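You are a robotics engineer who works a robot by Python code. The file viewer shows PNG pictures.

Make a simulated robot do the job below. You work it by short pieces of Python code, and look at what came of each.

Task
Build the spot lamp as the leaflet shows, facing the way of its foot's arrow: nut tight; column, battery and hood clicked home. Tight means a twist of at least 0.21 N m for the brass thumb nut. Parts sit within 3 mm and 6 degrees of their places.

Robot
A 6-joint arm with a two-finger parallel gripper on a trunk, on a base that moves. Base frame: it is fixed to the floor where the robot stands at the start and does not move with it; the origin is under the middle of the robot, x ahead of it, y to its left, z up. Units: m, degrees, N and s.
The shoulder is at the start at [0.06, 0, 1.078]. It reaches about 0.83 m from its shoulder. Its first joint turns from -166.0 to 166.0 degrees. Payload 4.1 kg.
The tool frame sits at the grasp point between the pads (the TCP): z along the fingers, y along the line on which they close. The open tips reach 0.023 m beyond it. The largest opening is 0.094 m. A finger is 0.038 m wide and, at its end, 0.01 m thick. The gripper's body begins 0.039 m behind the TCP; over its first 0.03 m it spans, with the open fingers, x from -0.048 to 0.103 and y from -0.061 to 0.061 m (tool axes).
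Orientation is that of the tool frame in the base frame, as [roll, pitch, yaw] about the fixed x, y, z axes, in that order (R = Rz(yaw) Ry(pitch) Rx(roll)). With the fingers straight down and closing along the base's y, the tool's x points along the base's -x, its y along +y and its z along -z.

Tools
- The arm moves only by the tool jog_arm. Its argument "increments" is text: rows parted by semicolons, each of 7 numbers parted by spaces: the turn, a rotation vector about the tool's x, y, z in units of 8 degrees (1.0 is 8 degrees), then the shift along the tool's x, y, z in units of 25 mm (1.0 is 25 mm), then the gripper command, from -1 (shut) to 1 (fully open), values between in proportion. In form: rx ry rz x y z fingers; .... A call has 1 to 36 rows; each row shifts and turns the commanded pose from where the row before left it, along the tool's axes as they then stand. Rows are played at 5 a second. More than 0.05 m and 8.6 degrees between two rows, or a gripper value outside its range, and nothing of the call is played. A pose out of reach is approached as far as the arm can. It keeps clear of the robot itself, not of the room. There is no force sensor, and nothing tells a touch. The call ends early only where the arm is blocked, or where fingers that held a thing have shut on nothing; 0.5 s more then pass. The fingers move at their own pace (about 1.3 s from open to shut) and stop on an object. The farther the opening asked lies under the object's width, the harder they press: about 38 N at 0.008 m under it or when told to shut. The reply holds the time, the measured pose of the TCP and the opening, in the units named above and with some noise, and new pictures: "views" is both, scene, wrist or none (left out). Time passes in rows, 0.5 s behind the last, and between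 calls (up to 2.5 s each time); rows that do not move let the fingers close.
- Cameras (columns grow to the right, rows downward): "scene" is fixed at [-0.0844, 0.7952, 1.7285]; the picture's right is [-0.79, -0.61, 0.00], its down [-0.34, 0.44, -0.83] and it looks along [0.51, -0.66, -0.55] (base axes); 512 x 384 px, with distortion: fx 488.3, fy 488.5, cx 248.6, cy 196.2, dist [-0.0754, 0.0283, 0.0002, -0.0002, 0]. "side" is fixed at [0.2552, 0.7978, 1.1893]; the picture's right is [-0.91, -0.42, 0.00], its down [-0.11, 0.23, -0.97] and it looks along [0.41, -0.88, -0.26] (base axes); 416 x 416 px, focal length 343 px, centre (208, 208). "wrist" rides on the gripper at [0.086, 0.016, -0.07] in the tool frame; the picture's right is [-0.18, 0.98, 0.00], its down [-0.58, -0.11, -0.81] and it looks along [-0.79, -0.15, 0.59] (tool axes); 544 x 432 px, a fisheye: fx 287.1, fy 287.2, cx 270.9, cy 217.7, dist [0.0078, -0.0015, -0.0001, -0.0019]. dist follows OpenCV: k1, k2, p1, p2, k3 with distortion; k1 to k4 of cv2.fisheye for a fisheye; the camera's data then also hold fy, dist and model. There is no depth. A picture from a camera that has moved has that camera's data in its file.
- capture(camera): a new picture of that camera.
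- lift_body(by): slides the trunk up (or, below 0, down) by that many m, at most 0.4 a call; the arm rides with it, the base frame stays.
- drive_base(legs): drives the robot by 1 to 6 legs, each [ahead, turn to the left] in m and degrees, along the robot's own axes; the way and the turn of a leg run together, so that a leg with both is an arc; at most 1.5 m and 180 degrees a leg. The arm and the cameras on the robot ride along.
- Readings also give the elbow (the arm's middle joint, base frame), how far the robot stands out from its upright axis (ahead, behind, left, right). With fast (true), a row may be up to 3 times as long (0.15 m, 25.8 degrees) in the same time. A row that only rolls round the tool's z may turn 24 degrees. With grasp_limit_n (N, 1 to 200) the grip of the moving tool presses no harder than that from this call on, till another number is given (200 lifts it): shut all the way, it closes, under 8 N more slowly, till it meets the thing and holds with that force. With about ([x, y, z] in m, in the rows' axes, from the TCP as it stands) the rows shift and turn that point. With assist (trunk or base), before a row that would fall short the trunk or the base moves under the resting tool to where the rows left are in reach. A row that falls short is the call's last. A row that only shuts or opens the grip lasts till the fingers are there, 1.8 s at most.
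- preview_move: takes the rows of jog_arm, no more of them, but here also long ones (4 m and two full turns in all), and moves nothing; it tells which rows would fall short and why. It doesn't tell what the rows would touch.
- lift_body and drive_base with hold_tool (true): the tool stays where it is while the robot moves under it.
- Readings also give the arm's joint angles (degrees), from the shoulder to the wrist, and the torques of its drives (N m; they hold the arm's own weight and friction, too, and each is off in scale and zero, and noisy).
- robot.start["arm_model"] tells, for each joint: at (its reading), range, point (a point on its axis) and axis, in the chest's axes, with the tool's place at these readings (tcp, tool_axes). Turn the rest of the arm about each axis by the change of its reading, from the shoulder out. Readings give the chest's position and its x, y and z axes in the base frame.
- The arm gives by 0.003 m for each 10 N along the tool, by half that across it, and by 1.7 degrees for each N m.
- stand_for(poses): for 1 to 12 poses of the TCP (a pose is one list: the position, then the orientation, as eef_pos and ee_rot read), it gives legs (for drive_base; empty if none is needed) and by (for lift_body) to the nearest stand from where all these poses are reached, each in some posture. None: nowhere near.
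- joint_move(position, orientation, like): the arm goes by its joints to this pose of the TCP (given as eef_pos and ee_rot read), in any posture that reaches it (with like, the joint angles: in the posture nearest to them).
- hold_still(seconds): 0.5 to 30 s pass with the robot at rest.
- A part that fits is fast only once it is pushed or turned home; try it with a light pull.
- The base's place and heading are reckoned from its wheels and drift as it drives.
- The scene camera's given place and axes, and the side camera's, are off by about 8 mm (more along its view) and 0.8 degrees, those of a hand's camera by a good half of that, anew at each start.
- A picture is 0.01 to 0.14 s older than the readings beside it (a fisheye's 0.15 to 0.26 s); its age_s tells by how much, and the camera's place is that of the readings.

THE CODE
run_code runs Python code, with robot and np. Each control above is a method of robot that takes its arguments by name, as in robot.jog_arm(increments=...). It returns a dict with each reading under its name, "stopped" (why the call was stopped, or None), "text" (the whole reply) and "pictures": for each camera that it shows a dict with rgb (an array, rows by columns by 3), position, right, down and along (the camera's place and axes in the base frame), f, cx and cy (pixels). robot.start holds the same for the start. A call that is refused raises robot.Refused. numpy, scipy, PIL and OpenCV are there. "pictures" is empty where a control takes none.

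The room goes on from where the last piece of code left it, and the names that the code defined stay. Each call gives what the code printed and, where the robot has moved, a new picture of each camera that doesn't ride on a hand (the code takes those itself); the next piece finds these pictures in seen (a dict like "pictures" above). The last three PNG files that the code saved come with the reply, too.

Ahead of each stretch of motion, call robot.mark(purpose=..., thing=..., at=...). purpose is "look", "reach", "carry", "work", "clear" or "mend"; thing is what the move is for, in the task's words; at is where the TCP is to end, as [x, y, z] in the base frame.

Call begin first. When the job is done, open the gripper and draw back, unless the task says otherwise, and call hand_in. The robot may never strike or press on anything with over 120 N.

Request:
begin()

```text
The code runs in /workdir/runs/start0.
t: 0.0
eef_pos: [0.2768, -0.3026, 1.1453]
ee_rot: [180.0, -0.1, 180.0]
finger_gap: 0.0941
joint angles: [54.3, 0.7, 0.0, 106.9, 0.0, 72.4, -54.3]
joint torques: [0.19, -14.39, -0.6, -6.9, -0.04, -0.08, 0.01]
elbow: [0.0853, -0.0319, 1.3889]
trunk travel left (down, up): [-0.508, 0.082]
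robot x, y, heading: [0.0001, 0.0011, -0.0]
stands out: [0.329, 0.255, 0.268, 0.363]
chest position: [0.0001, -0.0001, 1.0776]
chest axes: [[1.0, 0.0, 0.0], [0.0, 1.0, 0.0], [0.0, 0.0, 1.0]]
at 0 s; pictures: scene, side
```

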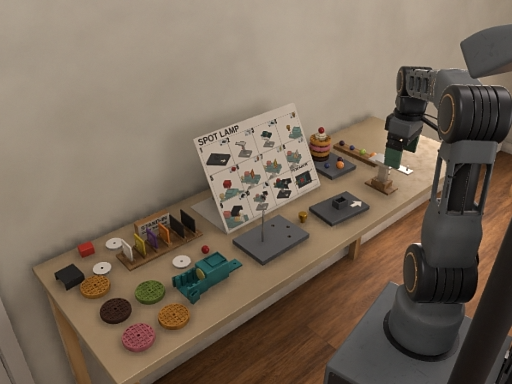

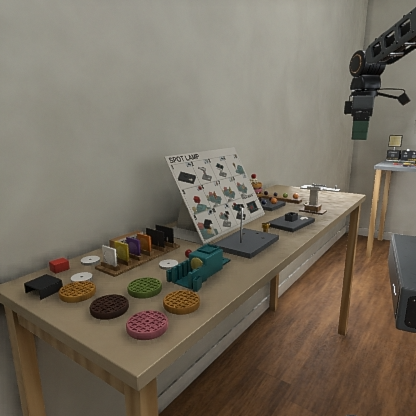

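```python
import json, cv2
from PIL import Image
s=robot.start
print({k:v for k,v in s.items() if k not in('pictures','text')})
def save(img,name,box=None,scale=1):
    im=Image.fromarray(img)
    if box: im=im.crop(box)
    im=im.resize((int(im.width*scale),int(im.height*scale)),Image.BICUBIC)
    im.save(name)
P={}
for c in ['scene','side','wrist']:
    r=robot.capture(camera=c); P[c]=r['pictures'][c]
    print(c,{k:v for k,v in P[c].items() if k!='rgb'})
save(P['scene']['rgb'],'a.png',(20,80,450,380),3.5)
save(P['side']['rgb'],'b.png',(0,130,380,380),4)
save(P['wrist']['rgb'],'c.png',None,2)
```

```text
{'stopped': None, 't': 0.0, 'eef_pos': [0.2768, -0.3026, 1.1453], 'ee_rot': [180.0, -0.1, 180.0], 'finger_gap': 0.0941, 'joint angles': [54.3, 0.7, 0.0, 106.9, 0.0, 72.4, -54.3], 'joint torques': [0.19, -14.39, -0.6, -6.9, -0.04, -0.08, 0.01], 'elbow': [0.0853, -0.0319, 1.3889], 'trunk travel left (down, up)': [-0.508, 0.082], 'robot x, y, heading': [0.0001, 0.0011, -0.0], 'stands out': [0.329, 0.255, 0.268, 0.363], 'chest position': [0.0001, -0.0001, 1.0776], 'chest axes': [[1.0, 0.0, 0.0], [0.0, 1.0, 0.0], [0.0, 0.0, 1.0]], 'arm_model': {'at': [54.35, 0.7, 0.0, 106.91, 0.0, 72.4, -54.35], 'range': [[-164.0, 164.0], [-84.0, 118.0], [0.0, 0.0], [2.0, 147.0], [-164.0, 164.0], [-115.0, 115.0], [-172.0, 172.0]], 'point': [[0.06, 0.0, -0.1608], [0.06, 0.0, 0.0001], [0.0607, -0.0009, 0.0937], [0.0834, -0.0325, 0.3118], [0.1496, -0.1249, 0.3137], [0.2769, -0.3023, 0.2444], [0.2769, -0.3023, 0.1744]], 'axis': [[0.0, 0.0, -1.0], [0.8126, 0.5829, 0.0], [0.0, 0.0, 0.0], [0.8126, 0.5829, 0.0], [0.5556, -0.7745, -0.3024], [0.8126, 0.5829, -0.0001], [-0.0001, 0.0, -1.0]], 'slides': [False, False, False, False, False, False, False], 'tcp': [0.2769, -0.3023, 0.0674], 'tool_axes': [[-1.0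, 0.0, 0.0001], [0.0, 1.0, 0.0], [-0.0001, 0.0, -1.0]]}}
scene {'position': array([-0.0844,  0.7952,  1.7285]), 'right': array([-0.7898, -0.6133,  0.    ]), 'down': array([-0.3399,  0.4377, -0.8324]), 'along': array([ 0.5105, -0.6575, -0.5541]), 'f': 488.3, 'cx': 248.6, 'cy': 196.2, 'fy': 488.5, 'dist': array([-0.0754,  0.0283,  0.0002, -0.0002,  0.    ]), 'model': 'radial', 'age_s': 0.083}
side {'position': array([0.2552, 0.7978, 1.1893]), 'right': array([-0.9074, -0.4202,  0.    ]), 'down': array([-0.1084,  0.2342, -0.9661]), 'along': array([ 0.406 , -0.8767, -0.2581]), 'f': 342.6, 'cx': 208.0, 'cy': 208.0, 'age_s': 0.052}
wrist {'position': array([ 0.1921, -0.2884,  1.2154]), 'right': array([ 0.1851,  0.9827, -0.0011]), 'down': array([ 0.5813, -0.1085,  0.8064]), 'along': array([ 0.7923, -0.1499, -0.5914]), 'f': 287.1, 'cx': 270.9, 'cy': 217.7, 'fy': 287.2, 'dist': array([ 0.0078, -0.0015, -0.0001, -0.0019]), 'model': 'fisheye', 'age_s': 0.187}
at 0 s; pictures: a.png, b.png, c.png
```

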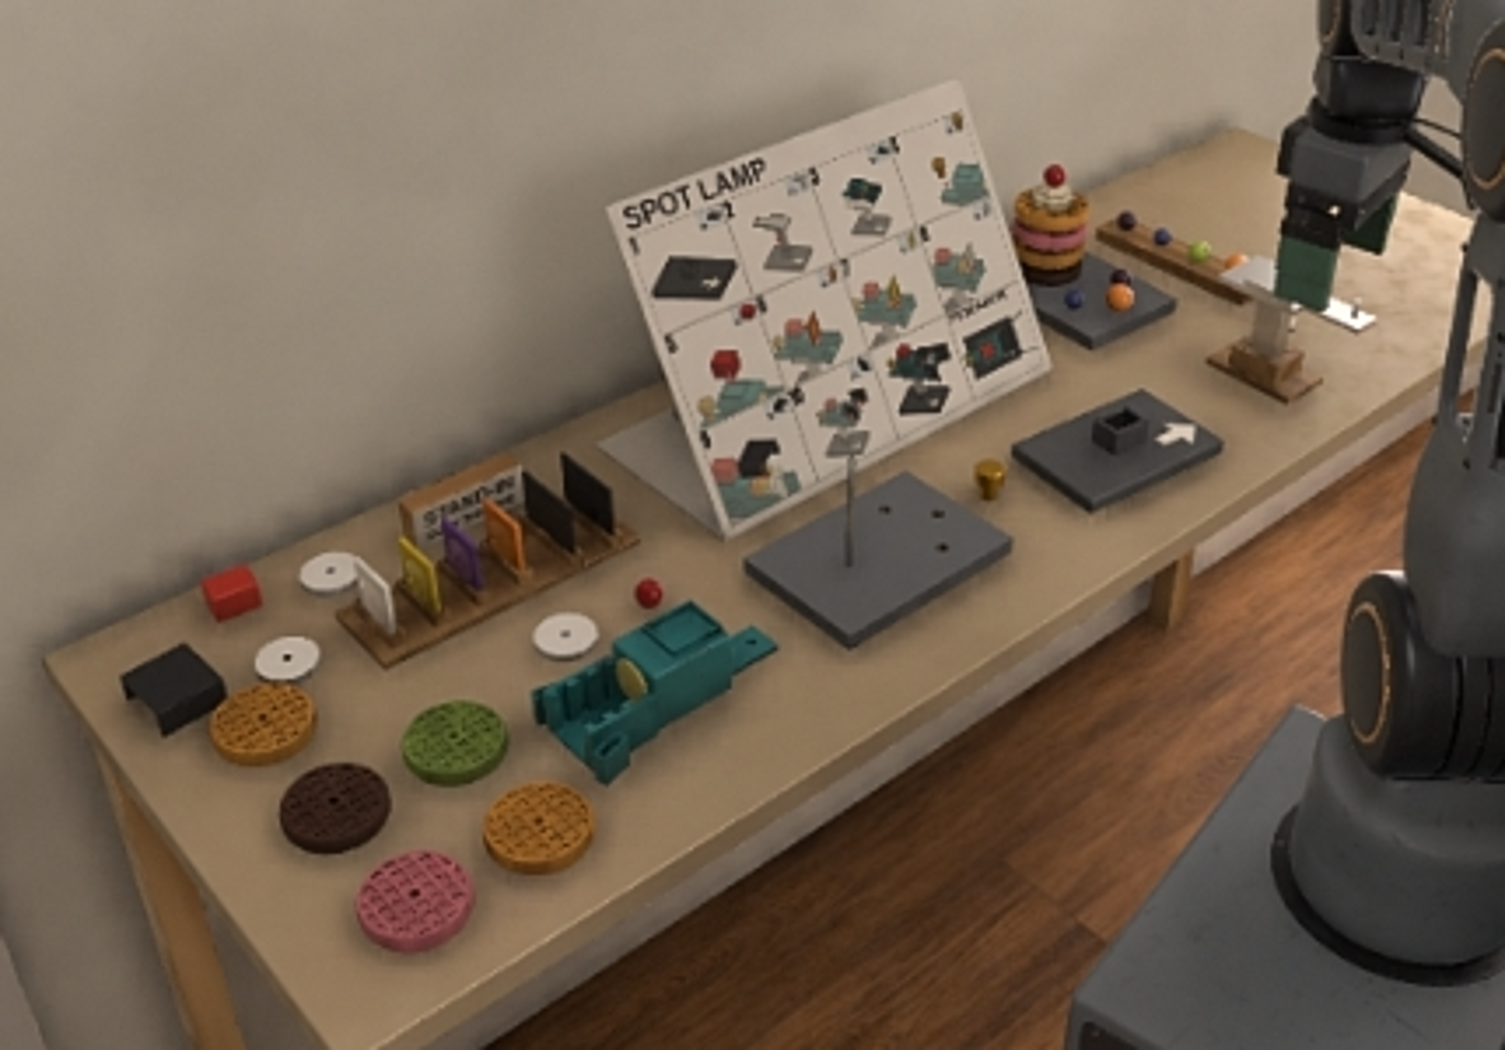

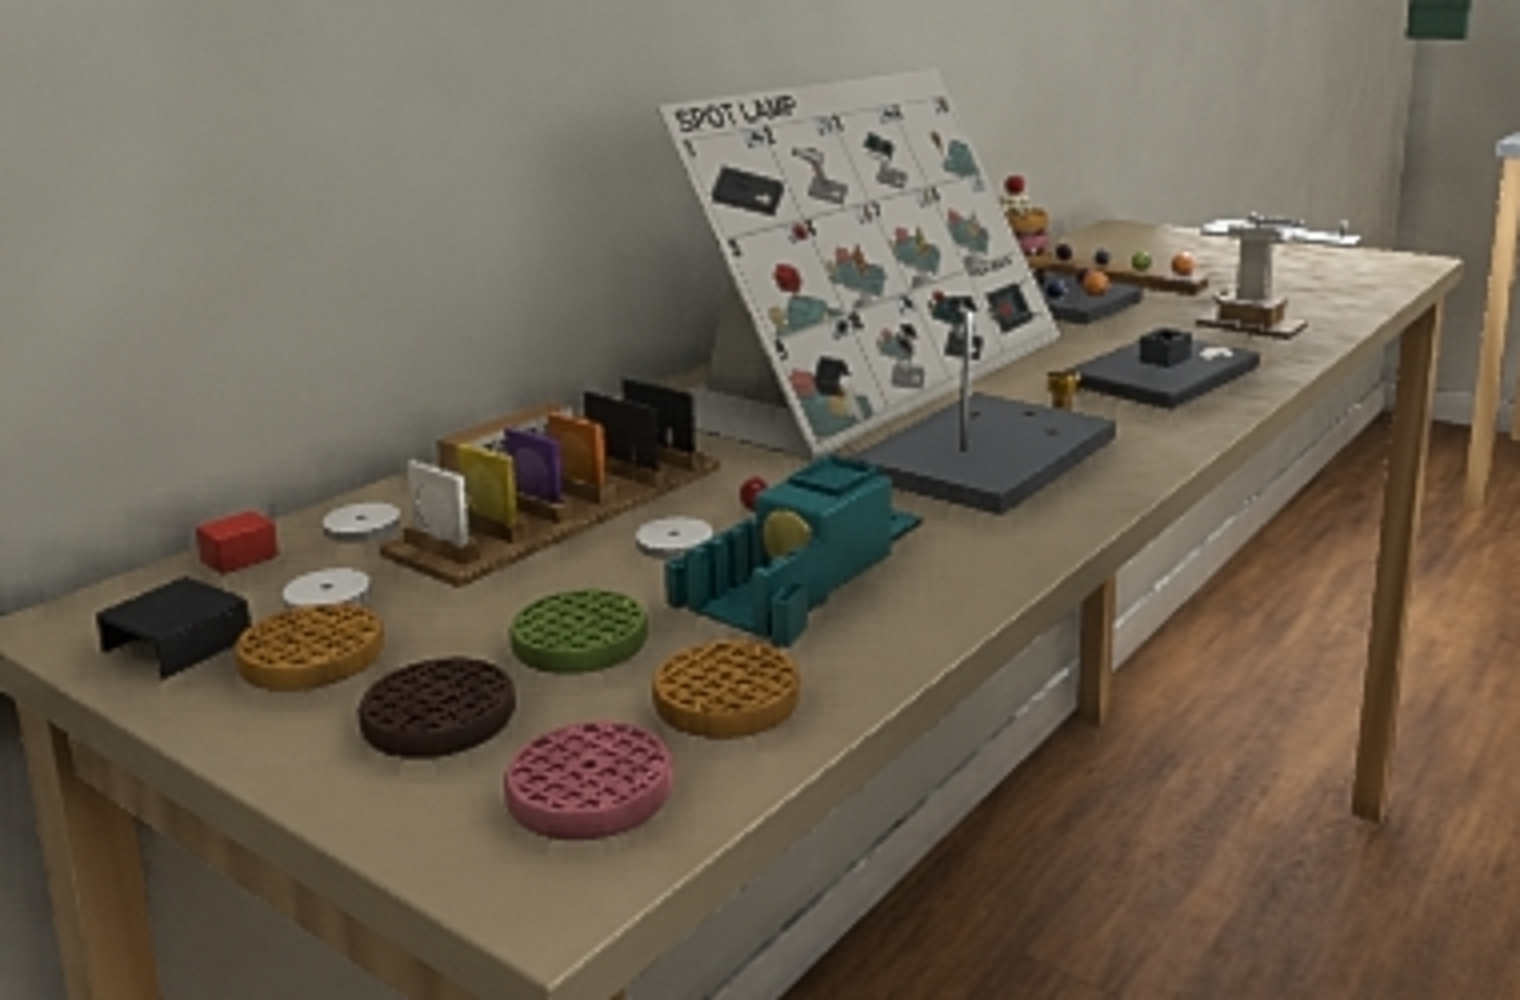

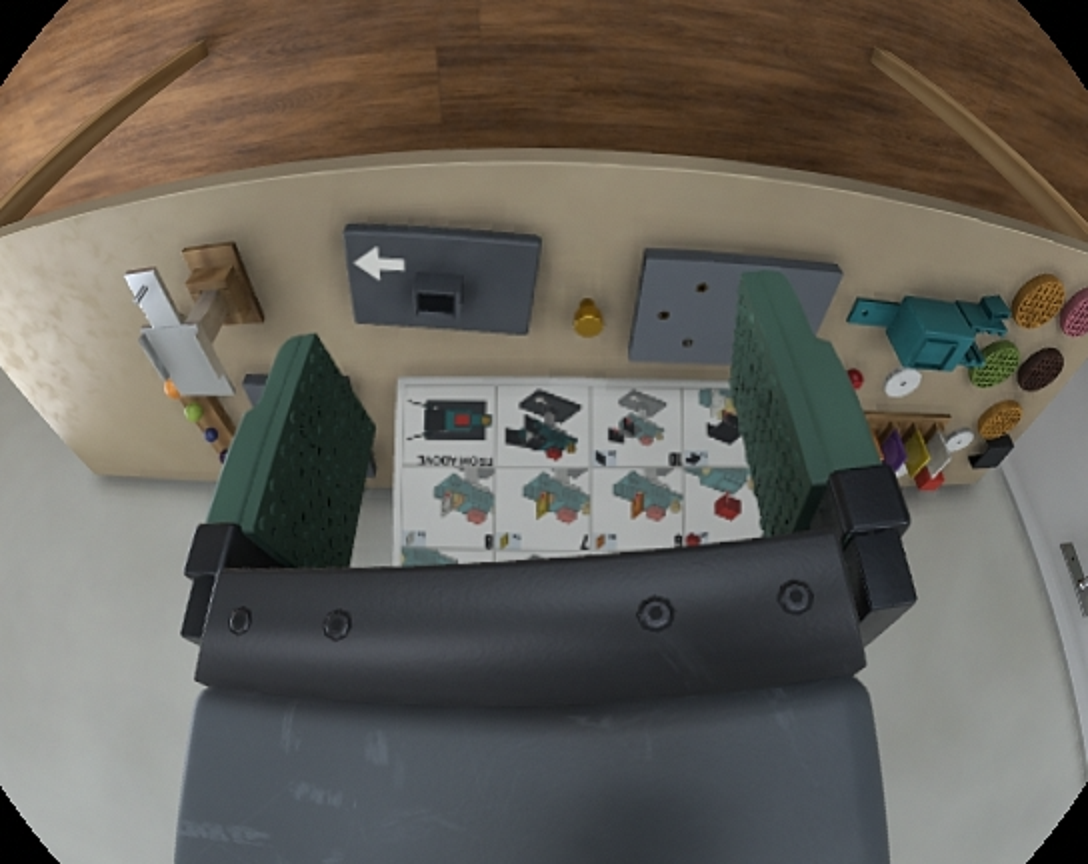

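```python
from scipy.spatial.transform import Rotation as Rot
from scipy.optimize import least_squares
def camR(c): return np.array([c['right'],c['down'],c['along']],float).T
def proj(c,X):
    X=np.atleast_2d(np.array(X,float)); p=(X-c['position'])@camR(c)
    fx=c['f'];fy=c.get('fy',fx); m=c.get('model')
    if m=='fisheye':
        r=np.hypot(p[:,0],p[:,1])+1e-12; th=np.arctan2(r,p[:,2]);k=c['dist']
        td=th*(1+k[0]*th**2+k[1]*th**4+k[2]*th**6+k[3]*th**8)
        x=p[:,0]/r*td;y=p[:,1]/r*td
    else:
        x=p[:,0]/p[:,2];y=p[:,1]/p[:,2]
        if m=='radial':
            k1,k2,p1,p2,k3=c['dist'];r2=x*x+y*y;g=1+k1*r2+k2*r2**2+k3*r2**3
            x,y=x*g+2*p1*x*y+p2*(r2+2*x*x),y*g+p1*(r2+2*y*y)+2*p2*x*y
    return np.stack([fx*x+c['cx'],fy*y+c['cy']],1)
def ray(c,uv):
    fx=c['f'];fy=c.get('fy',fx); m=c.get('model')
    x=(uv[0]-c['cx'])/fx;y=(uv[1]-c['cy'])/fy
    if m=='fisheye':
        td=np.hypot(x,y)+1e-12;th=td;k=c['dist']
        for i in range(20): th=td/(1+k[0]*th**2+k[1]*th**4+k[2]*th**6+k[3]*th**8)
        d=np.array([x/td*np.sin(th),y/td*np.sin(th),np.cos(th)])
    else:
        if m=='radial':
            K=np.array([[fx,0,c['cx']],[0,fy,c['cy']],[0,0,1]])
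            x,y=cv2.undistortPoints(np.array([[uv]],float),K,np.array(c['dist']))[0,0]
        d=np.array([x,y,1.])
    d=camR(c)@d
    return d/np.linalg.norm(d)
def onz(c,uv,z):
    d=ray(c,uv);return c['position']+d*(z-c['position'][2])/d[2]
def tri(obs):
    A=np.zeros((3,3));b=np.zeros(3)
    for c,uv in obs:
        d=ray(c,uv);M=np.eye(3)-np.outer(d,d);A+=M;b+=M@c['position']
    X=np.linalg.solve(A,b)
    return X,[np.round(proj(c,X)[0]-uv,1) for c,uv in obs]
def cap(cam,n=6):
    L=[robot.capture(camera=cam)['pictures'][cam] for i in range(n)]
    c=dict(L[-1]); c['rgb']=np.mean([l['rgb'] for l in L],0).round().astype(np.uint8)
    for k in ['position','right','down','along']: c[k]=np.mean([l[k] for l in L],0)
    c['sd']=np.std([l['rgb'].astype(float) for l in L],0).mean()
    return c
np.set_printoptions(precision=4,suppress=True)
S0=cap('scene',10);D0=cap('side',10);W0=cap('wrist',10)
print(S0['sd'],D0['sd'],W0['sd'])
r=robot.capture(camera='wrist');print(r['text'],r.keys())
save(S0['rgb'],'a.png',(185,95,335,240),8)
save(W0['rgb'][::-1,::-1],'b.png',(150,130,360,260),7)
save(D0['rgb'],'c.png',(20,200,240,310),7)
```

```text
0.7154481812759859 0.7069037448000187 7.159699322416957
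taken dict_keys(['stopped', 'text', 'taken', 'pictures'])
at 0 s; pictures: a.png, b.png, c.png
```

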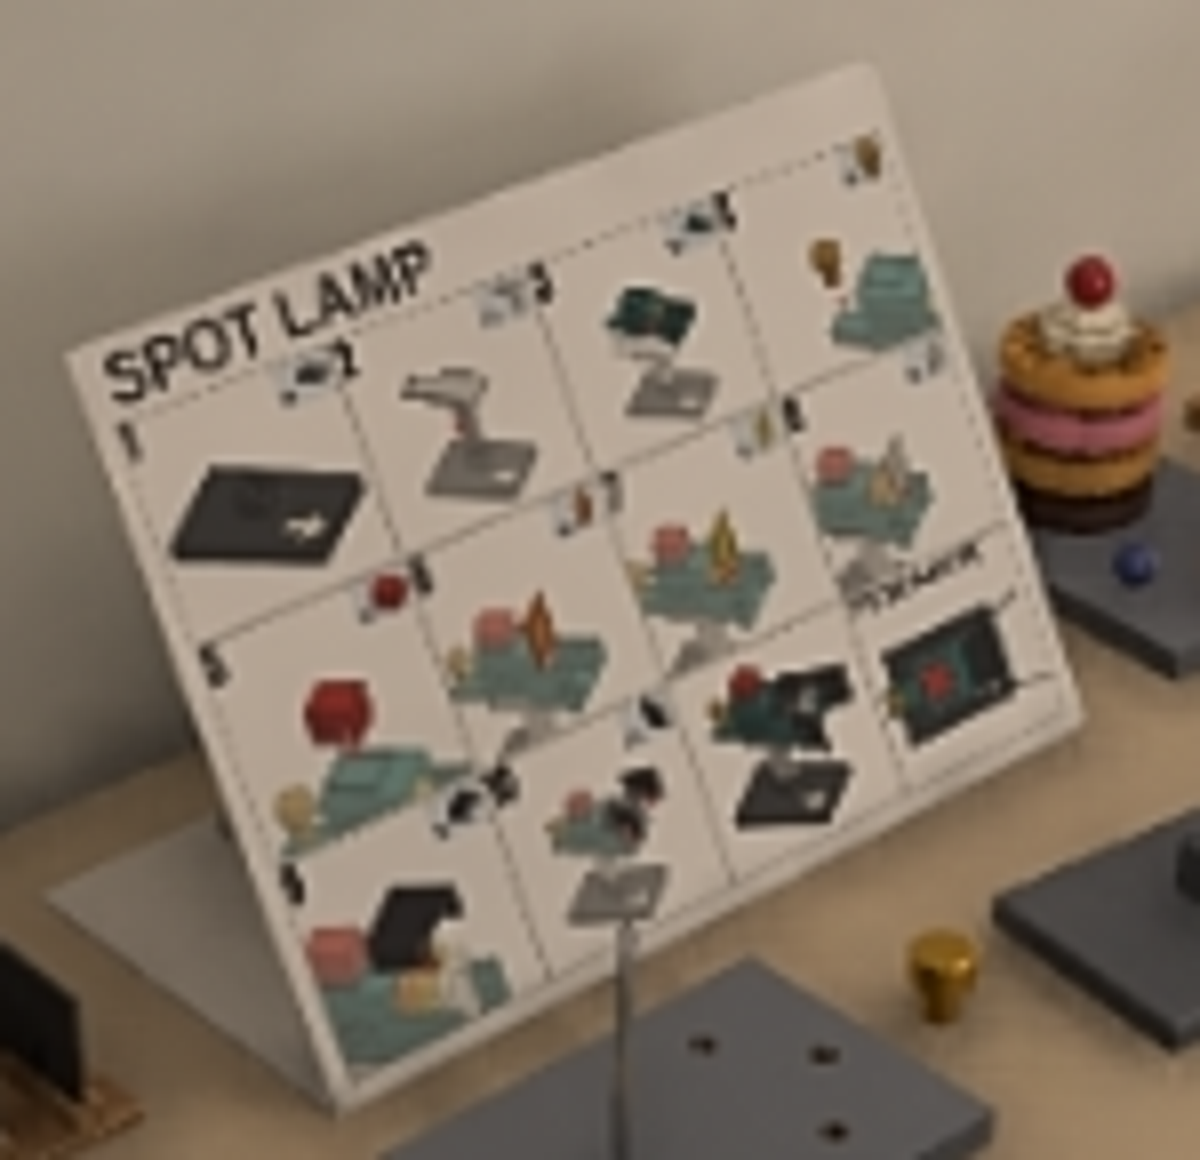

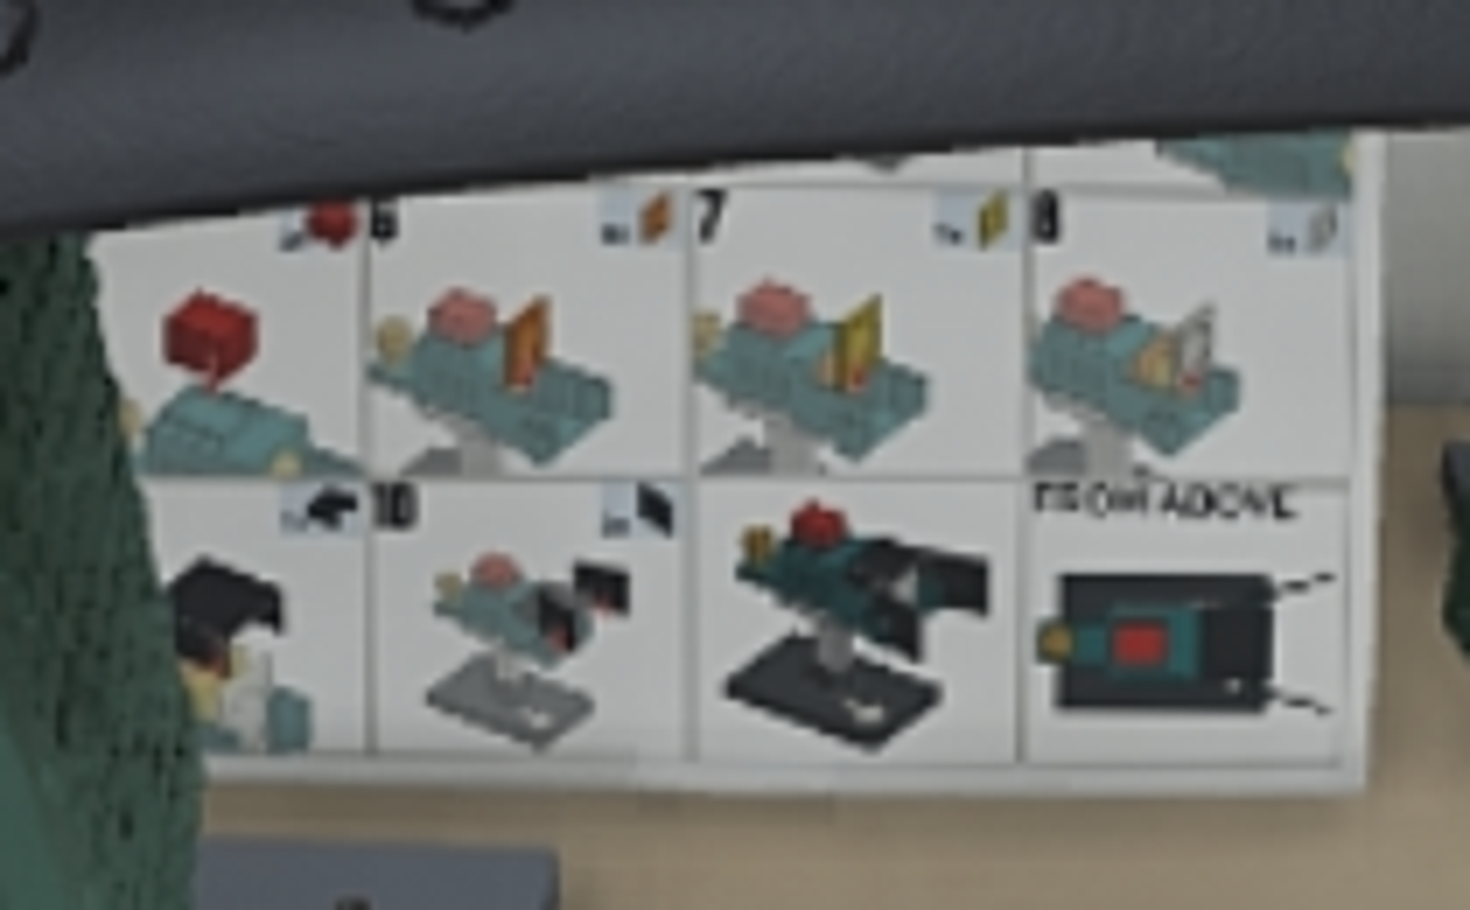

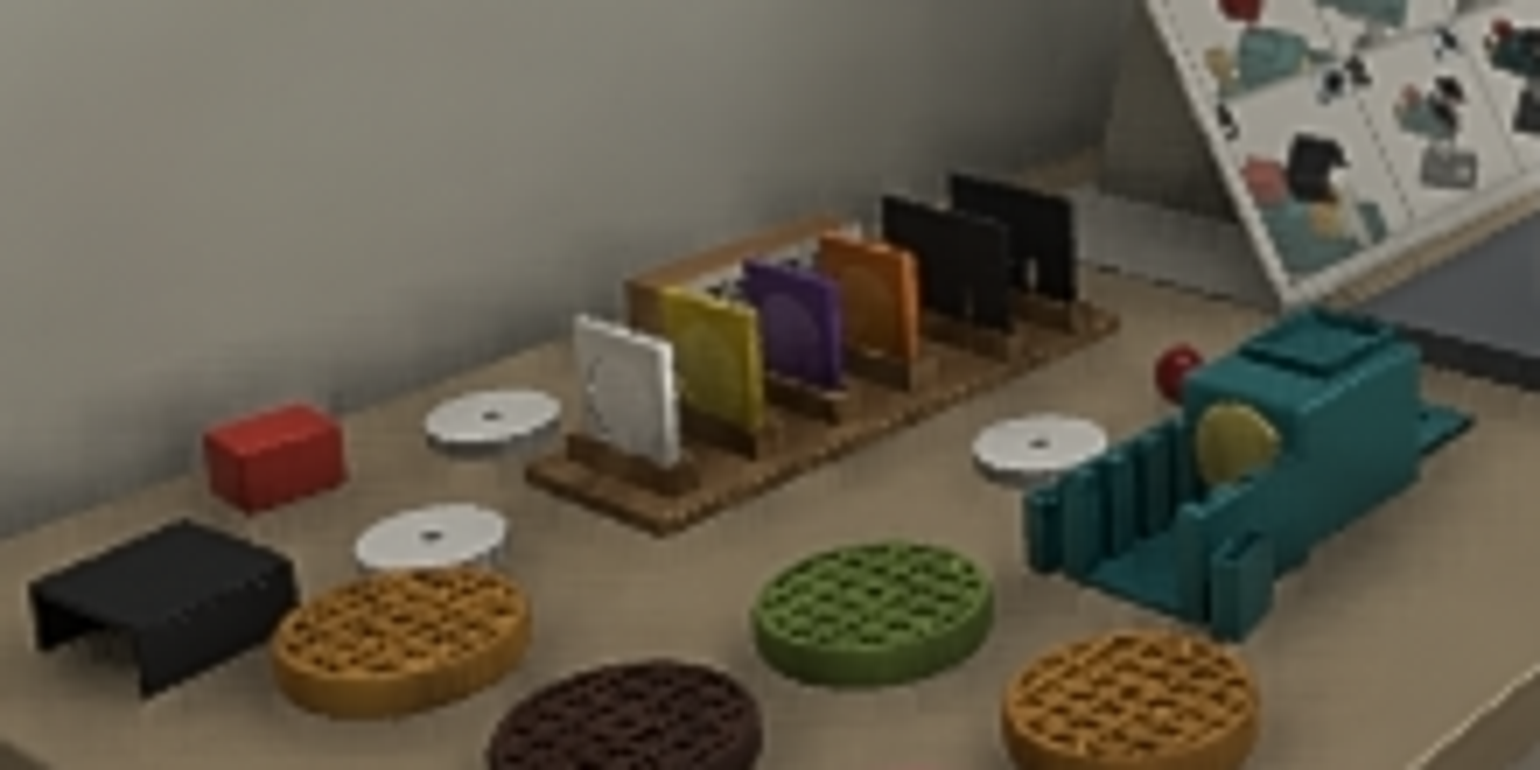

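```python
from PIL import ImageDraw
def zoom(c,name,box,scale,pts=None,step=10,gain=1.0,gamma=1.0,lines=None):
    img=c['rgb'] if isinstance(c,dict) else c
    img=np.clip(255*(np.clip(img/255.*gain,0,1))**gamma,0,255).astype(np.uint8)
    im=Image.fromarray(img).crop(box); im=im.resize((int(im.width*scale),int(im.height*scale)),Image.BICUBIC)
    d=ImageDraw.Draw(im)
    T=lambda u,v:((u+.5-box[0])*scale,(v+.5-box[1])*scale)
    for u in range((box[0]//step+1)*step,box[2],step):
        x,_=T(u,0);d.line([(x,0),(x,8)],fill=(255,255,0));d.text((x-8,9),str(u),fill=(255,255,0))
    for v in range((box[1]//step+1)*step,box[3],step):
        _,y=T(0,v);d.line([(0,y),(8,y)],fill=(255,255,0));d.text((10,y-5),str(v),fill=(255,255,0))
    for u in range((box[0]//step+1)*step,box[2],step):
        for v in range((box[1]//step+1)*step,box[3],step):
            x,y=T(u,v);d.ellipse([x-1,y-1,x+1,y+1],fill=(255,255,0))
    if pts is not None:
        for u,v in pts:
            x,y=T(u,v);d.line([(x-5,y),(x+5,y)],fill=(255,0,255));d.line([(x,y-5),(x,y+5)],fill=(255,0,255))
    if lines is not None:
        for L in lines:
            d.line([T(u,v) for u,v in L],fill=(255,0,255))
    im.save(name)
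zoom(S0,'a.png',(295,150,415,235),12)
zoom(D0,'b.png',(255,170,350,240),14)
zoom(W0,'c.png',(50,100,310,210),6)
L=[robot.capture(camera='wrist')['pictures']['wrist'] for i in range(4)]
print([l['rgb'].mean() for l in L],[l['position'] for l in L])
```

```text
[np.float64(98.31422192719681), np.float64(100.96960529003267), np.float64(95.53139751270879), np.float64(103.90314797794117)] [array([ 0.1921, -0.2884,  1.2154]), array([ 0.1921, -0.2884,  1.2154]), array([ 0.1921, -0.2884,  1.2154]), array([ 0.1921, -0.2884,  1.2154])]
at 0 s; pictures: a.png, b.png, c.png
```

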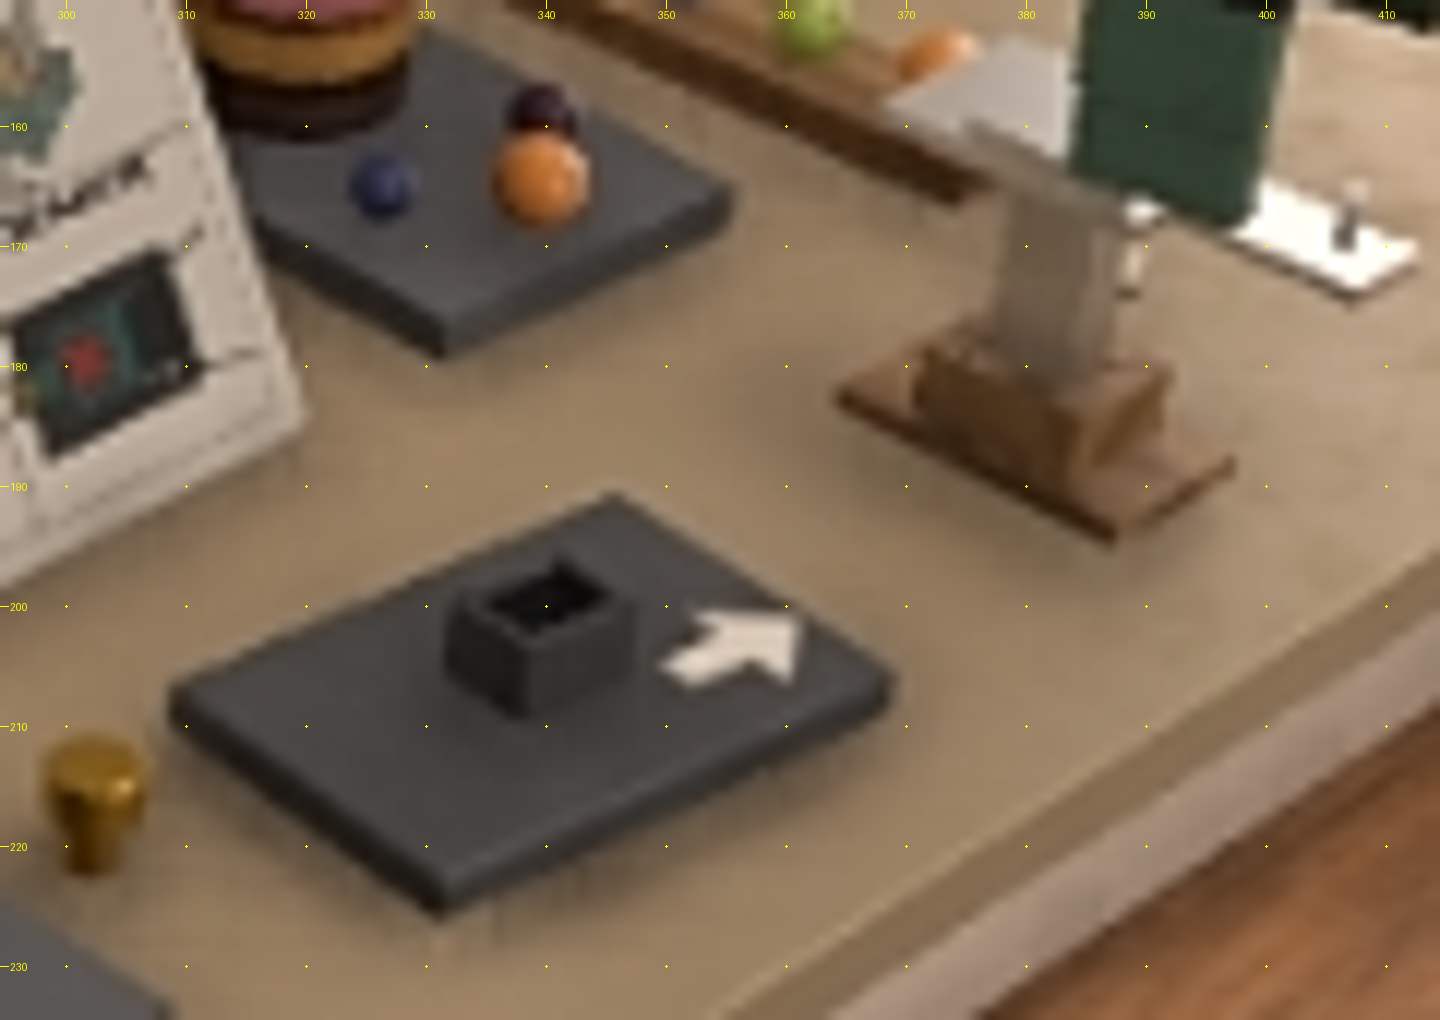

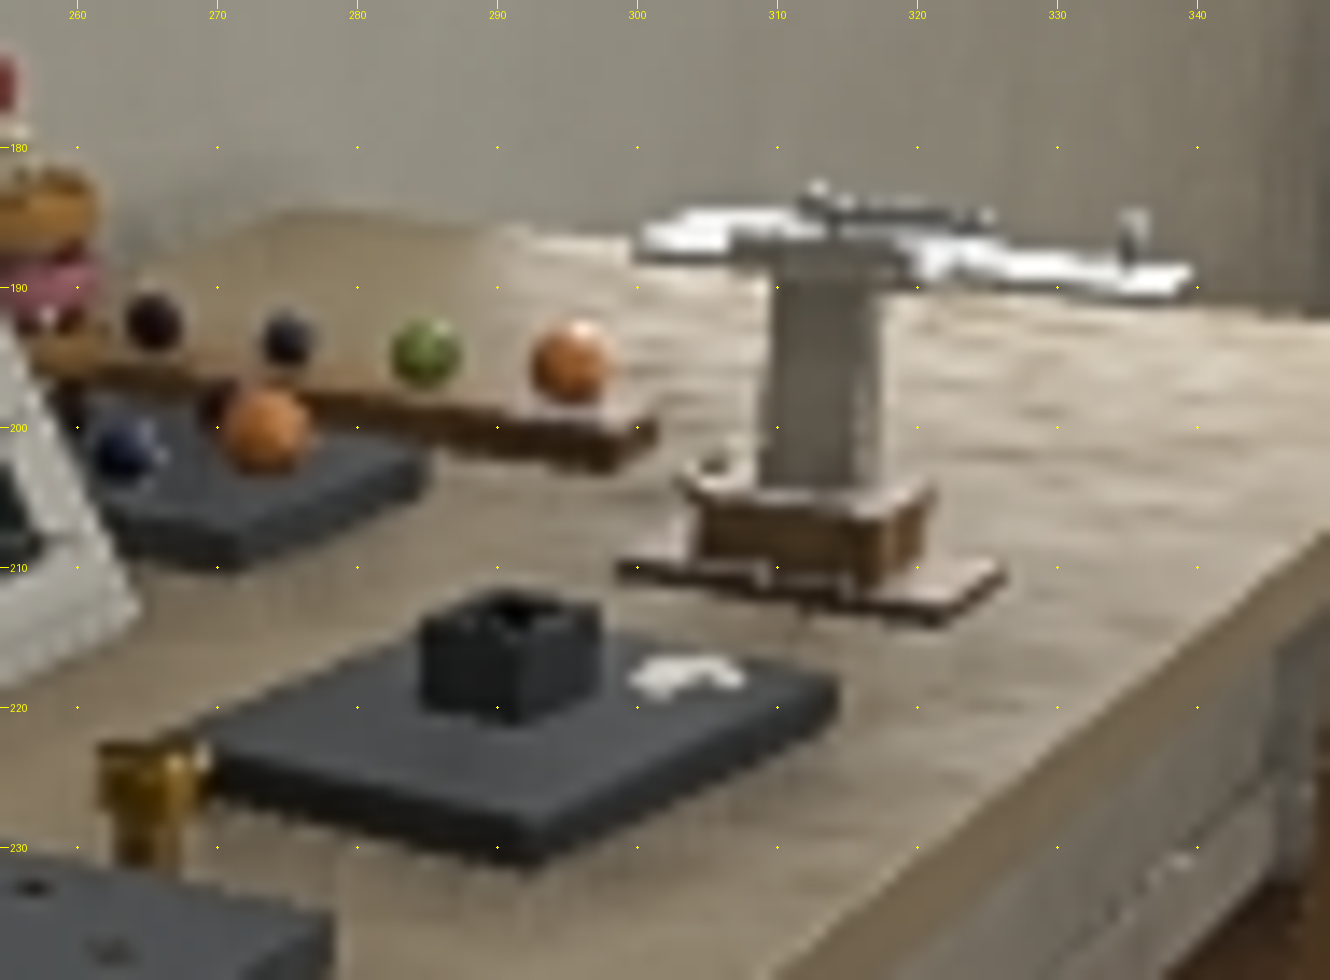

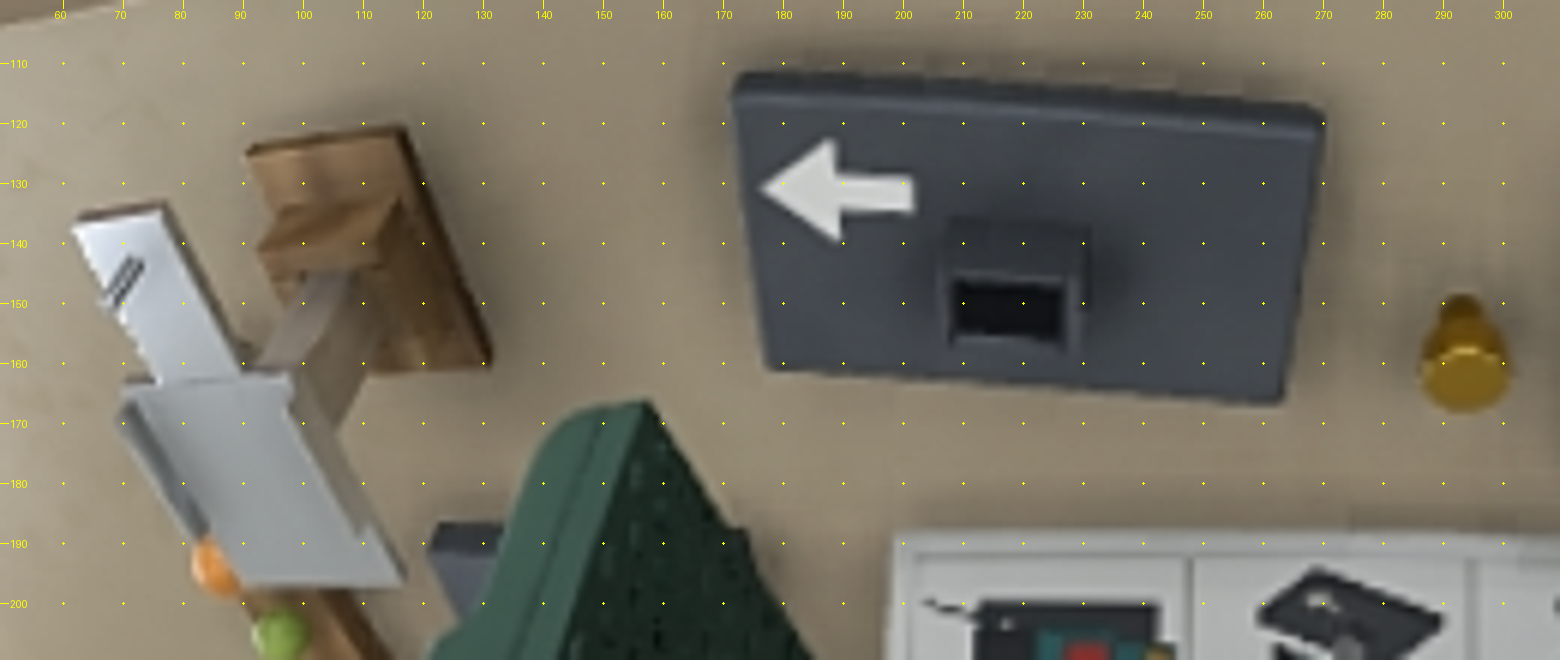

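```python
zoom(S0,'a.png',(45,195,250,320),7.5,gamma=0.8)
zoom(D0,'b.png',(15,215,240,310),7,gamma=0.8)
zoom(W0,'c.png',(410,125,544,255),9)
```

```text
at 0 s; pictures: a.png, b.png, c.png
```

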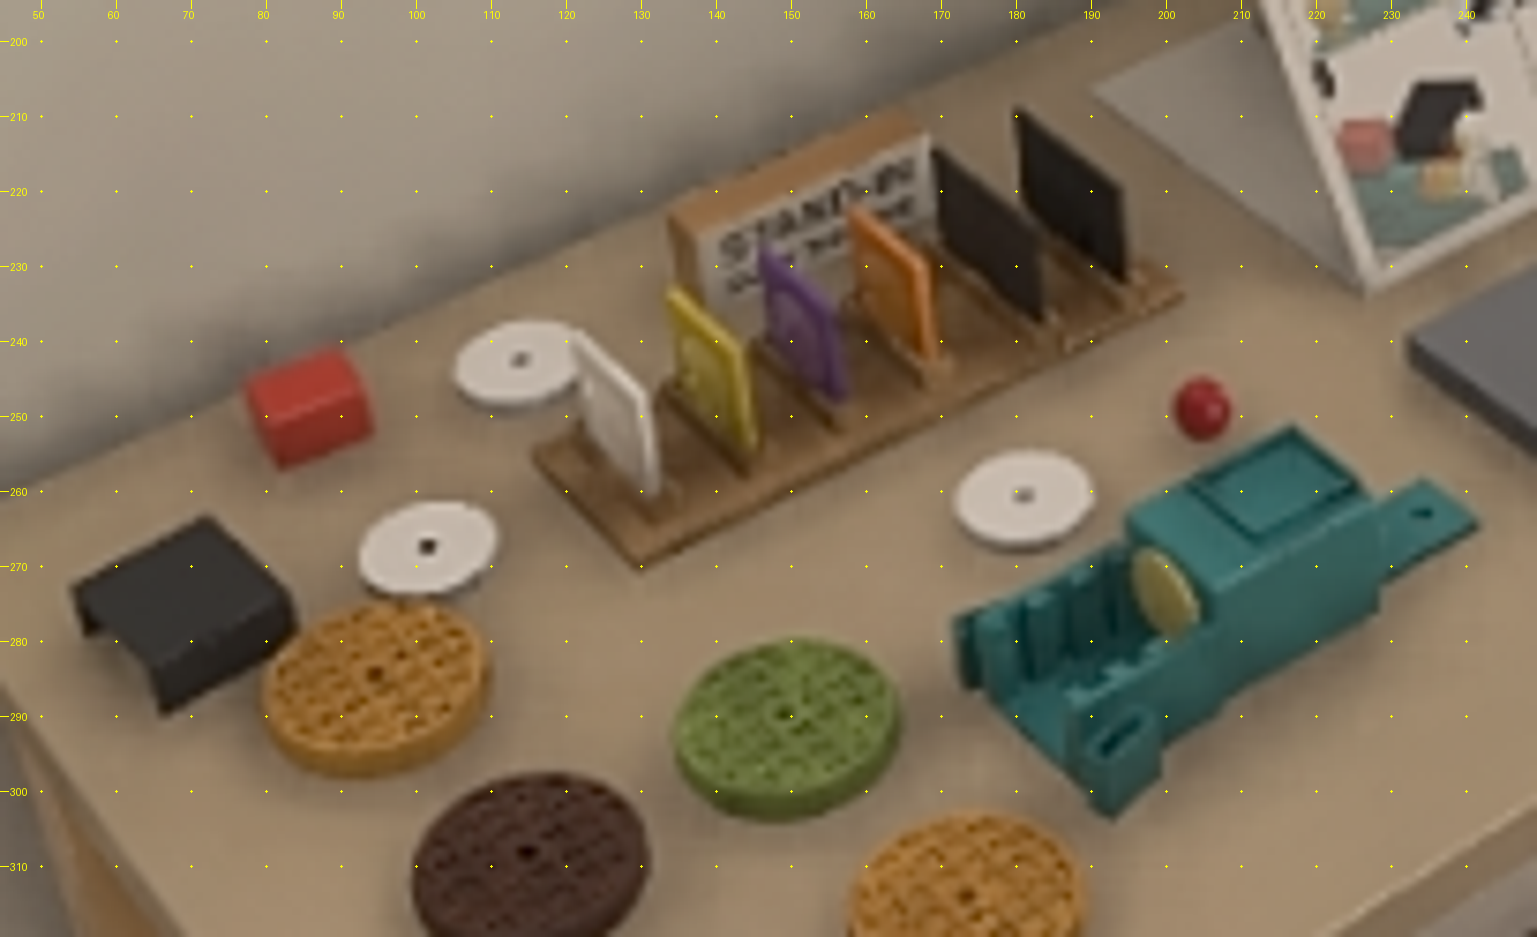

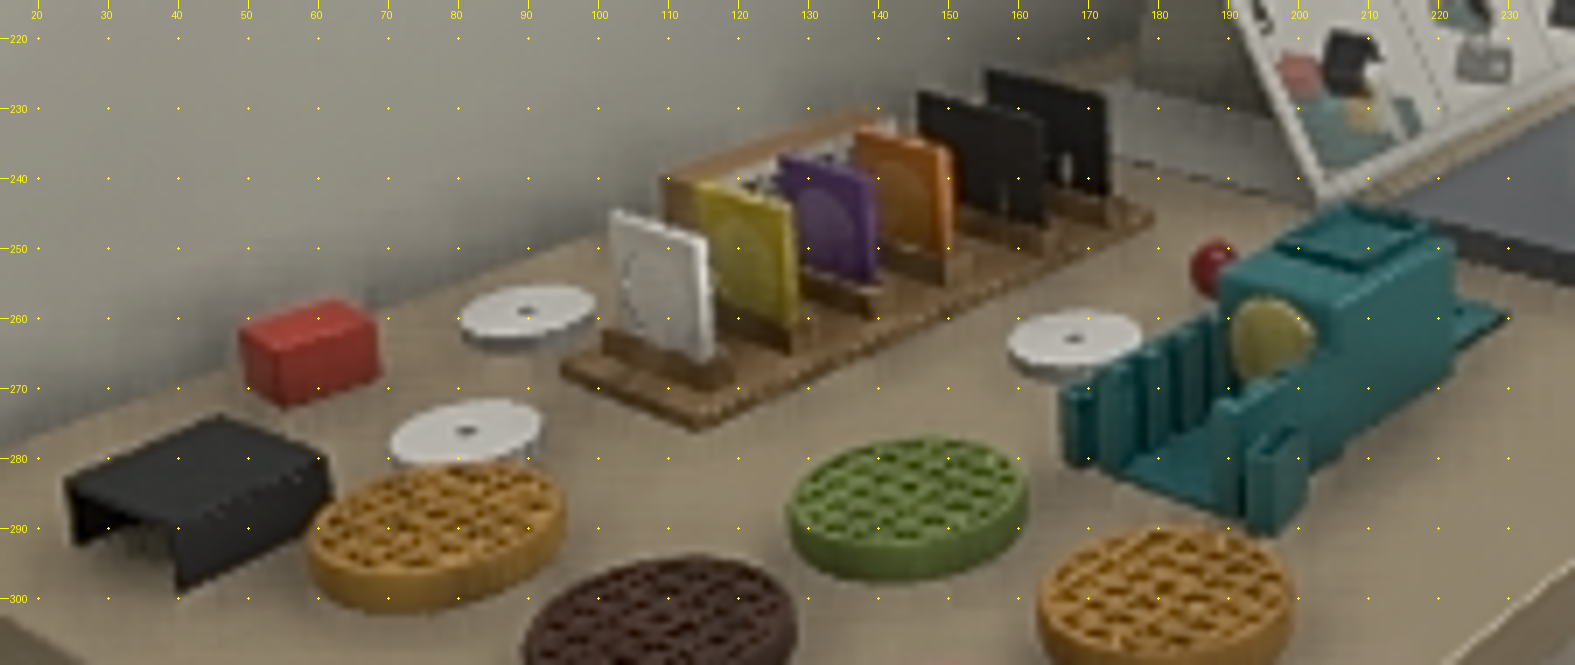

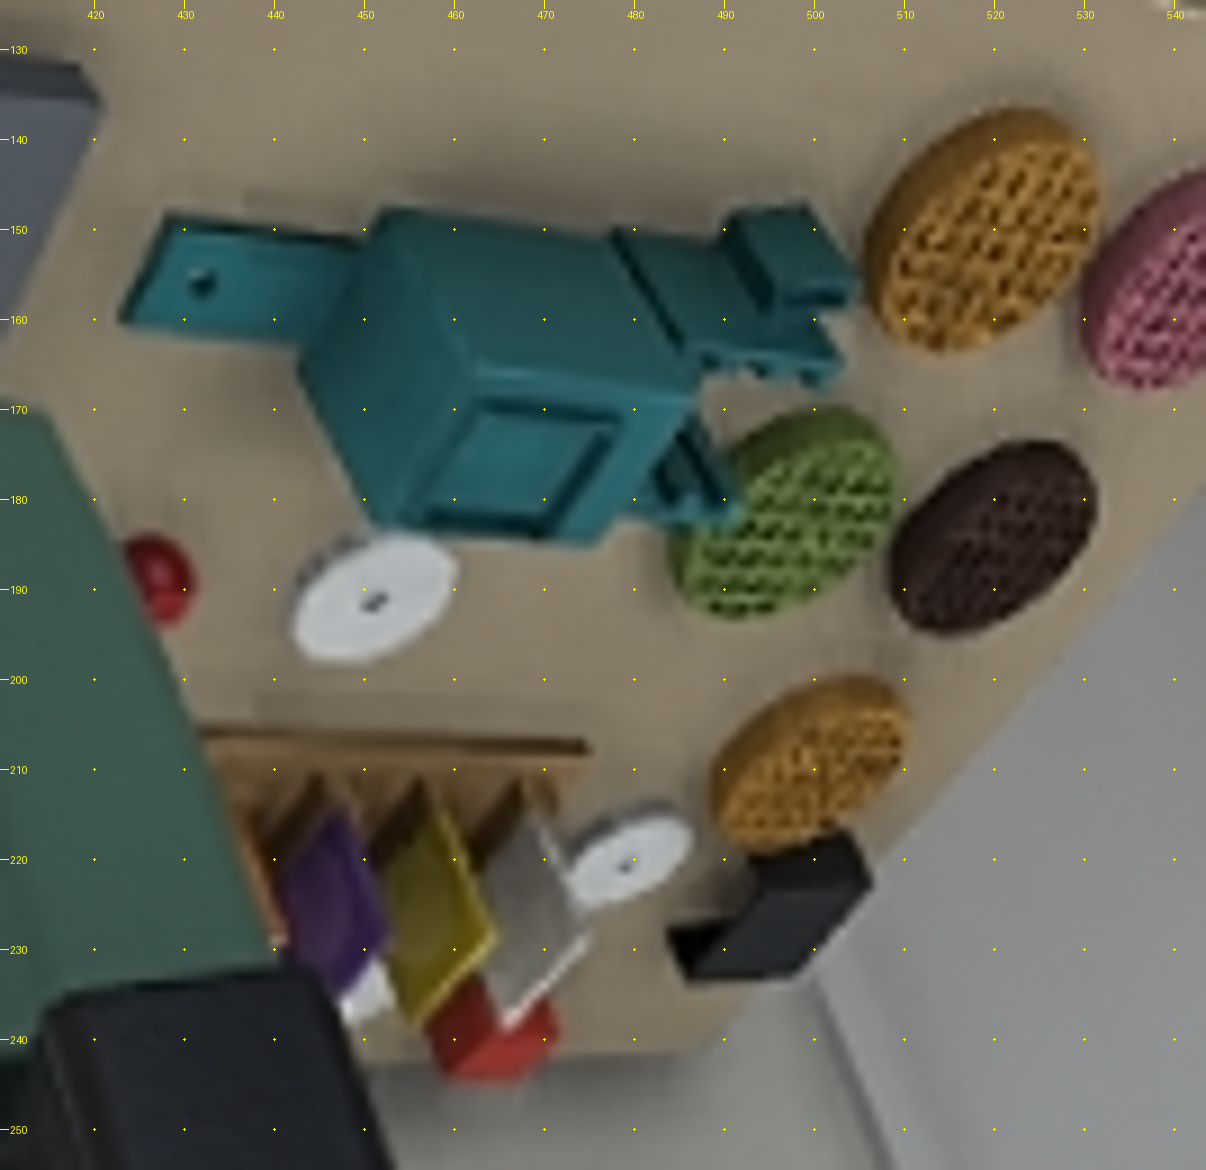

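```python
pts={
'foot_nl':[(331.3,223.2),(292.3,228.3),(269.8,121.5)],
'foot_nr':[(369,205.8),(314.5,217.8),(171.5,115)],
'foot_fl':[(308.5,207),None,(263.2,166.8)],
'foot_fr':[(345.6,190.5),None,(177,161)],
'arrow':[(361.5,201),None,(175.8,130.8)],
'nut':[(302.5,213.3),(265.3,223),(293.7,162.8)],
'sock':[(340,199.3),(291,213),(217.5,151.5)],
'studtip':[(407.3,165.2),(335.4,185),(68.5,150.8)],
'green':[(362,151.3),(284.8,194.7),(96,205)],
'wd1':[(181,260.5),(168,262.8),(451.1,191.3)],
'wd2':[(101.5,267.3),(81.2,276.1),(479,220.6)],
'wd3':[(113.9,242.5),(89.7,258.9),None],
'cherry':[(204.7,249),(188,252.8),(426.5,189)],
'hole':[(234,262.8),(224,259.8),(432,156.1)],
'tail1':[(241.3,264),(230,259.6),(427.8,149.5)],
'tail2':[(234.4,258.2),None,(422.8,160.2)],
'white_n':[(131,246.5),(115,248),(474.3,229.2)],
'white_f':[(121.3,239),(102.5,244.7),(465.8,238.3)],
'yel_n':[(143.7,240.4),(127.3,243.7),(463.7,228.9)],
'yel_f':[(134.2,233),(114.7,240.8),(455.5,237.8)],
'or_n':[(168,229),(150,235.5),None],
'or_f':[(158.5,222),(137.3,233),None],
'd1_n':[(183.1,225),(163,231),None],
'd1_f':[(169.2,214.3),(146,227.5),None],
'd2_n':[(194.2,219.5),(172.7,227.5),None],
'd2_f':[(180,209),(155.7,224.4),None],
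'hood1':[(54,273),(23.8,283),None],
'hood2':[(72,263.3),(46,273.8),(485.7,233.4)],
'hood3':[(82.8,273.5),(61.3,279.7),None],
'hood4':[(64.3,284),(38.7,290),(506.3,222.5)],
'hood4b':[(66.3,289.8),(40.3,299),(503.3,216.7)],
'bat':[(85,246.5),(58,260.3),None],
'rack':[(129.7,270.7),(114,276.2),(475,206.8)],
}
cams=[S0,D0,W0]
def adj(c,p):
    c=dict(c);R=Rot.from_rotvec(p[:3]).as_matrix()
    for k in['right','down','along']: c[k]=R@c[k]
    c['position']=c['position']+p[3:6];return c
names=list(pts)
X0=np.array([tri([(c,np.array(uv)) for c,uv in zip(cams,pts[n]) if uv])[0] for n in names])
def res(x):
    cs=[adj(c,x[6*i:6*i+6]) for i,c in enumerate(cams)];X=x[18:].reshape(-1,3);r=[]
    for j,n in enumerate(names):
        for c,uv in zip(cs,pts[n]):
            if uv: r+=list((proj(c,X[j])[0]-uv)/0.4)
    for i in range(3):
        k=1 if i<2 else .55
        r+=list(x[6*i:6*i+3]/np.radians(.5*k))+list(x[6*i+3:6*i+6]/(.006*k))
    return np.array(r)
o=least_squares(res,np.r_[np.zeros(18),X0.ravel()],loss='soft_l1')
print(o.cost,o.x[:18].reshape(3,6))
S1,D1,W1=[adj(c,o.x[6*i:6*i+6]) for i,c in enumerate(cams)]
PT={n:x for n,x in zip(names,o.x[18:].reshape(-1,3))}
for n in names: print(n,PT[n],[np.round(proj(c,PT[n])[0]-uv,1) for c,uv in zip([S1,D1,W1],pts[n]) if uv])
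```

```text
18.41405015286609 [[ 0.0001  0.0017 -0.0001  0.0072 -0.0036 -0.0035]
 [ 0.0098 -0.0001  0.0025  0.0035  0.012  -0.    ]
 [-0.001  -0.0015  0.0064 -0.0032 -0.0007  0.0009]]
foot_nl [ 0.4719 -0.3433  0.7999] [array([-0.1, -0. ]), array([0.2, 0.1]), array([-0. ,  0.1])]
foot_nr [ 0.4213 -0.5098  0.7972] [array([ 0.2, -0.1]), array([0.1, 0.3]), array([0.1, 0.1])]
foot_fl [ 0.5772 -0.3761  0.7998] [array([-0.1, -0.2]), array([ 0. , -0.1])]
foot_fr [ 0.5295 -0.546   0.7956] [array([0.1, 0.1]), array([0. , 0.1])]
arrow [ 0.4529 -0.5135  0.8018] [array([-0.1, -0.2]), array([-0. , -0.1])]
nut [ 0.5618 -0.3137  0.8162] [array([-0. , -0.2]), array([0. , 0.1]), array([ 0., -0.])]
sock [ 0.4996 -0.4436  0.8261] [array([-0.1, -0. ]), array([ 0.1, -0. ]), array([-0., -0.])]
studtip [ 0.3688 -0.6578  0.9044] [array([-0.2,  0.2]), array([-0. , -0.1]), array([-0.1, -0. ])]
green [ 0.6105 -0.8318  0.8023] [array([0.2, 0.1]), array([-0.1,  0.1]), array([0. , 0.1])]
wd1 [0.7259 0.0717 0.7943] [array([0. , 0.1]), array([-0.1, -0.1]), array([-0. , -0.1])]
wd2 [0.8828 0.2325 0.7948] [array([ 0.1, -0.1]), array([-0.1, -0. ]), array([ 0. , -0.1])]
wd3 [0.9463 0.1363 0.7913] [array([0.1, 0.1]), array([-0.1, -0.1])]
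cherry [ 0.7049 -0.0062  0.797 ] [array([-0.1,  0. ]), array([0.1, 0.1]), array([-0. ,  0.1])]
hole [ 0.6005 -0.0162  0.7924] [array([0.2, 0.2]), array([-1.5, -0.7]), array([-0. , -0.3])]
tail1 [ 0.5839 -0.0288  0.789 ] [array([ 0.2, -0.1]), array([-0.4, -0.1]), array([ 0.1, -0.2])]
tail2 [ 0.6146 -0.0346  0.7897] [array([0.1, 0.1]), array([-0. ,  0.1])]
white_n [0.8272 0.1622 0.8541] [array([-0.3, -0.1]), array([ 0.2, -0. ]), array([-0. , -0.1])]
white_f [0.8761 0.155  0.8523] [array([ 0.1, -0.2]), array([-0.1,  0.1]), array([ 0.1, -0. ])]
yel_n [0.8189 0.1222 0.8535] [array([-0.3,  0.2]), array([ 0.2, -0.2]), array([-0.1,  0. ])]
yel_f [0.8675 0.1151 0.8513] [array([-0.2,  0.5]), array([ 0.2, -0.1]), array([-0.1,  0.3])]
or_n [0.8044 0.0389 0.8511] [array([0.2, 0.1]), array([-0.2, -0.1])]
or_f [0.8555 0.0295 0.8479] [array([0.1, 0. ]), array([-0.1, -0. ])]
d1_n [0.7819 0.0009 0.8549] [array([-0.4, -0.2]), array([0.5, 0.2])]
d1_f [ 0.8553 -0.0153  0.8512] [array([-0., -0.]), array([0., 0.])]
d2_n [ 0.774  -0.0396  0.8547] [array([-0.2, -0.1]), array([0.2, 0.1])]
d2_f [ 0.8485 -0.0566  0.8503] [array([0.3, 0.2]), array([-0.3, -0.2])]
hood1 [0.9487 0.3408 0.8131] [array([0., 0.]), array([-0., -0.])]
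hood2 [0.9446 0.2835 0.811 ] [array([0.4, 0. ]), array([-0.1,  0.2]), array([0.1, 0.3])]
hood3 [0.8846 0.2914 0.8121] [array([0.2, 0.1]), array([-0.2, -0.1])]
hood4 [0.893  0.3467 0.8105] [array([-0. , -0.3]), array([0. , 0.2]), array([ 0.1, -0. ])]
hood4b [0.8935 0.3457 0.7873] [array([-0. , -0.1]), array([0. , 0.1]), array([0.1, 0. ])]
bat [0.9748 0.2179 0.8146] [array([-0.3, -0.1]), array([0.2, 0.1])]
rack [0.815  0.1887 0.7888] [array([-0.2,  0. ]), array([ 0.1, -0.1]), array([-0., -0.])]
at 0 s; pictures: none, as the robot has not moved
```

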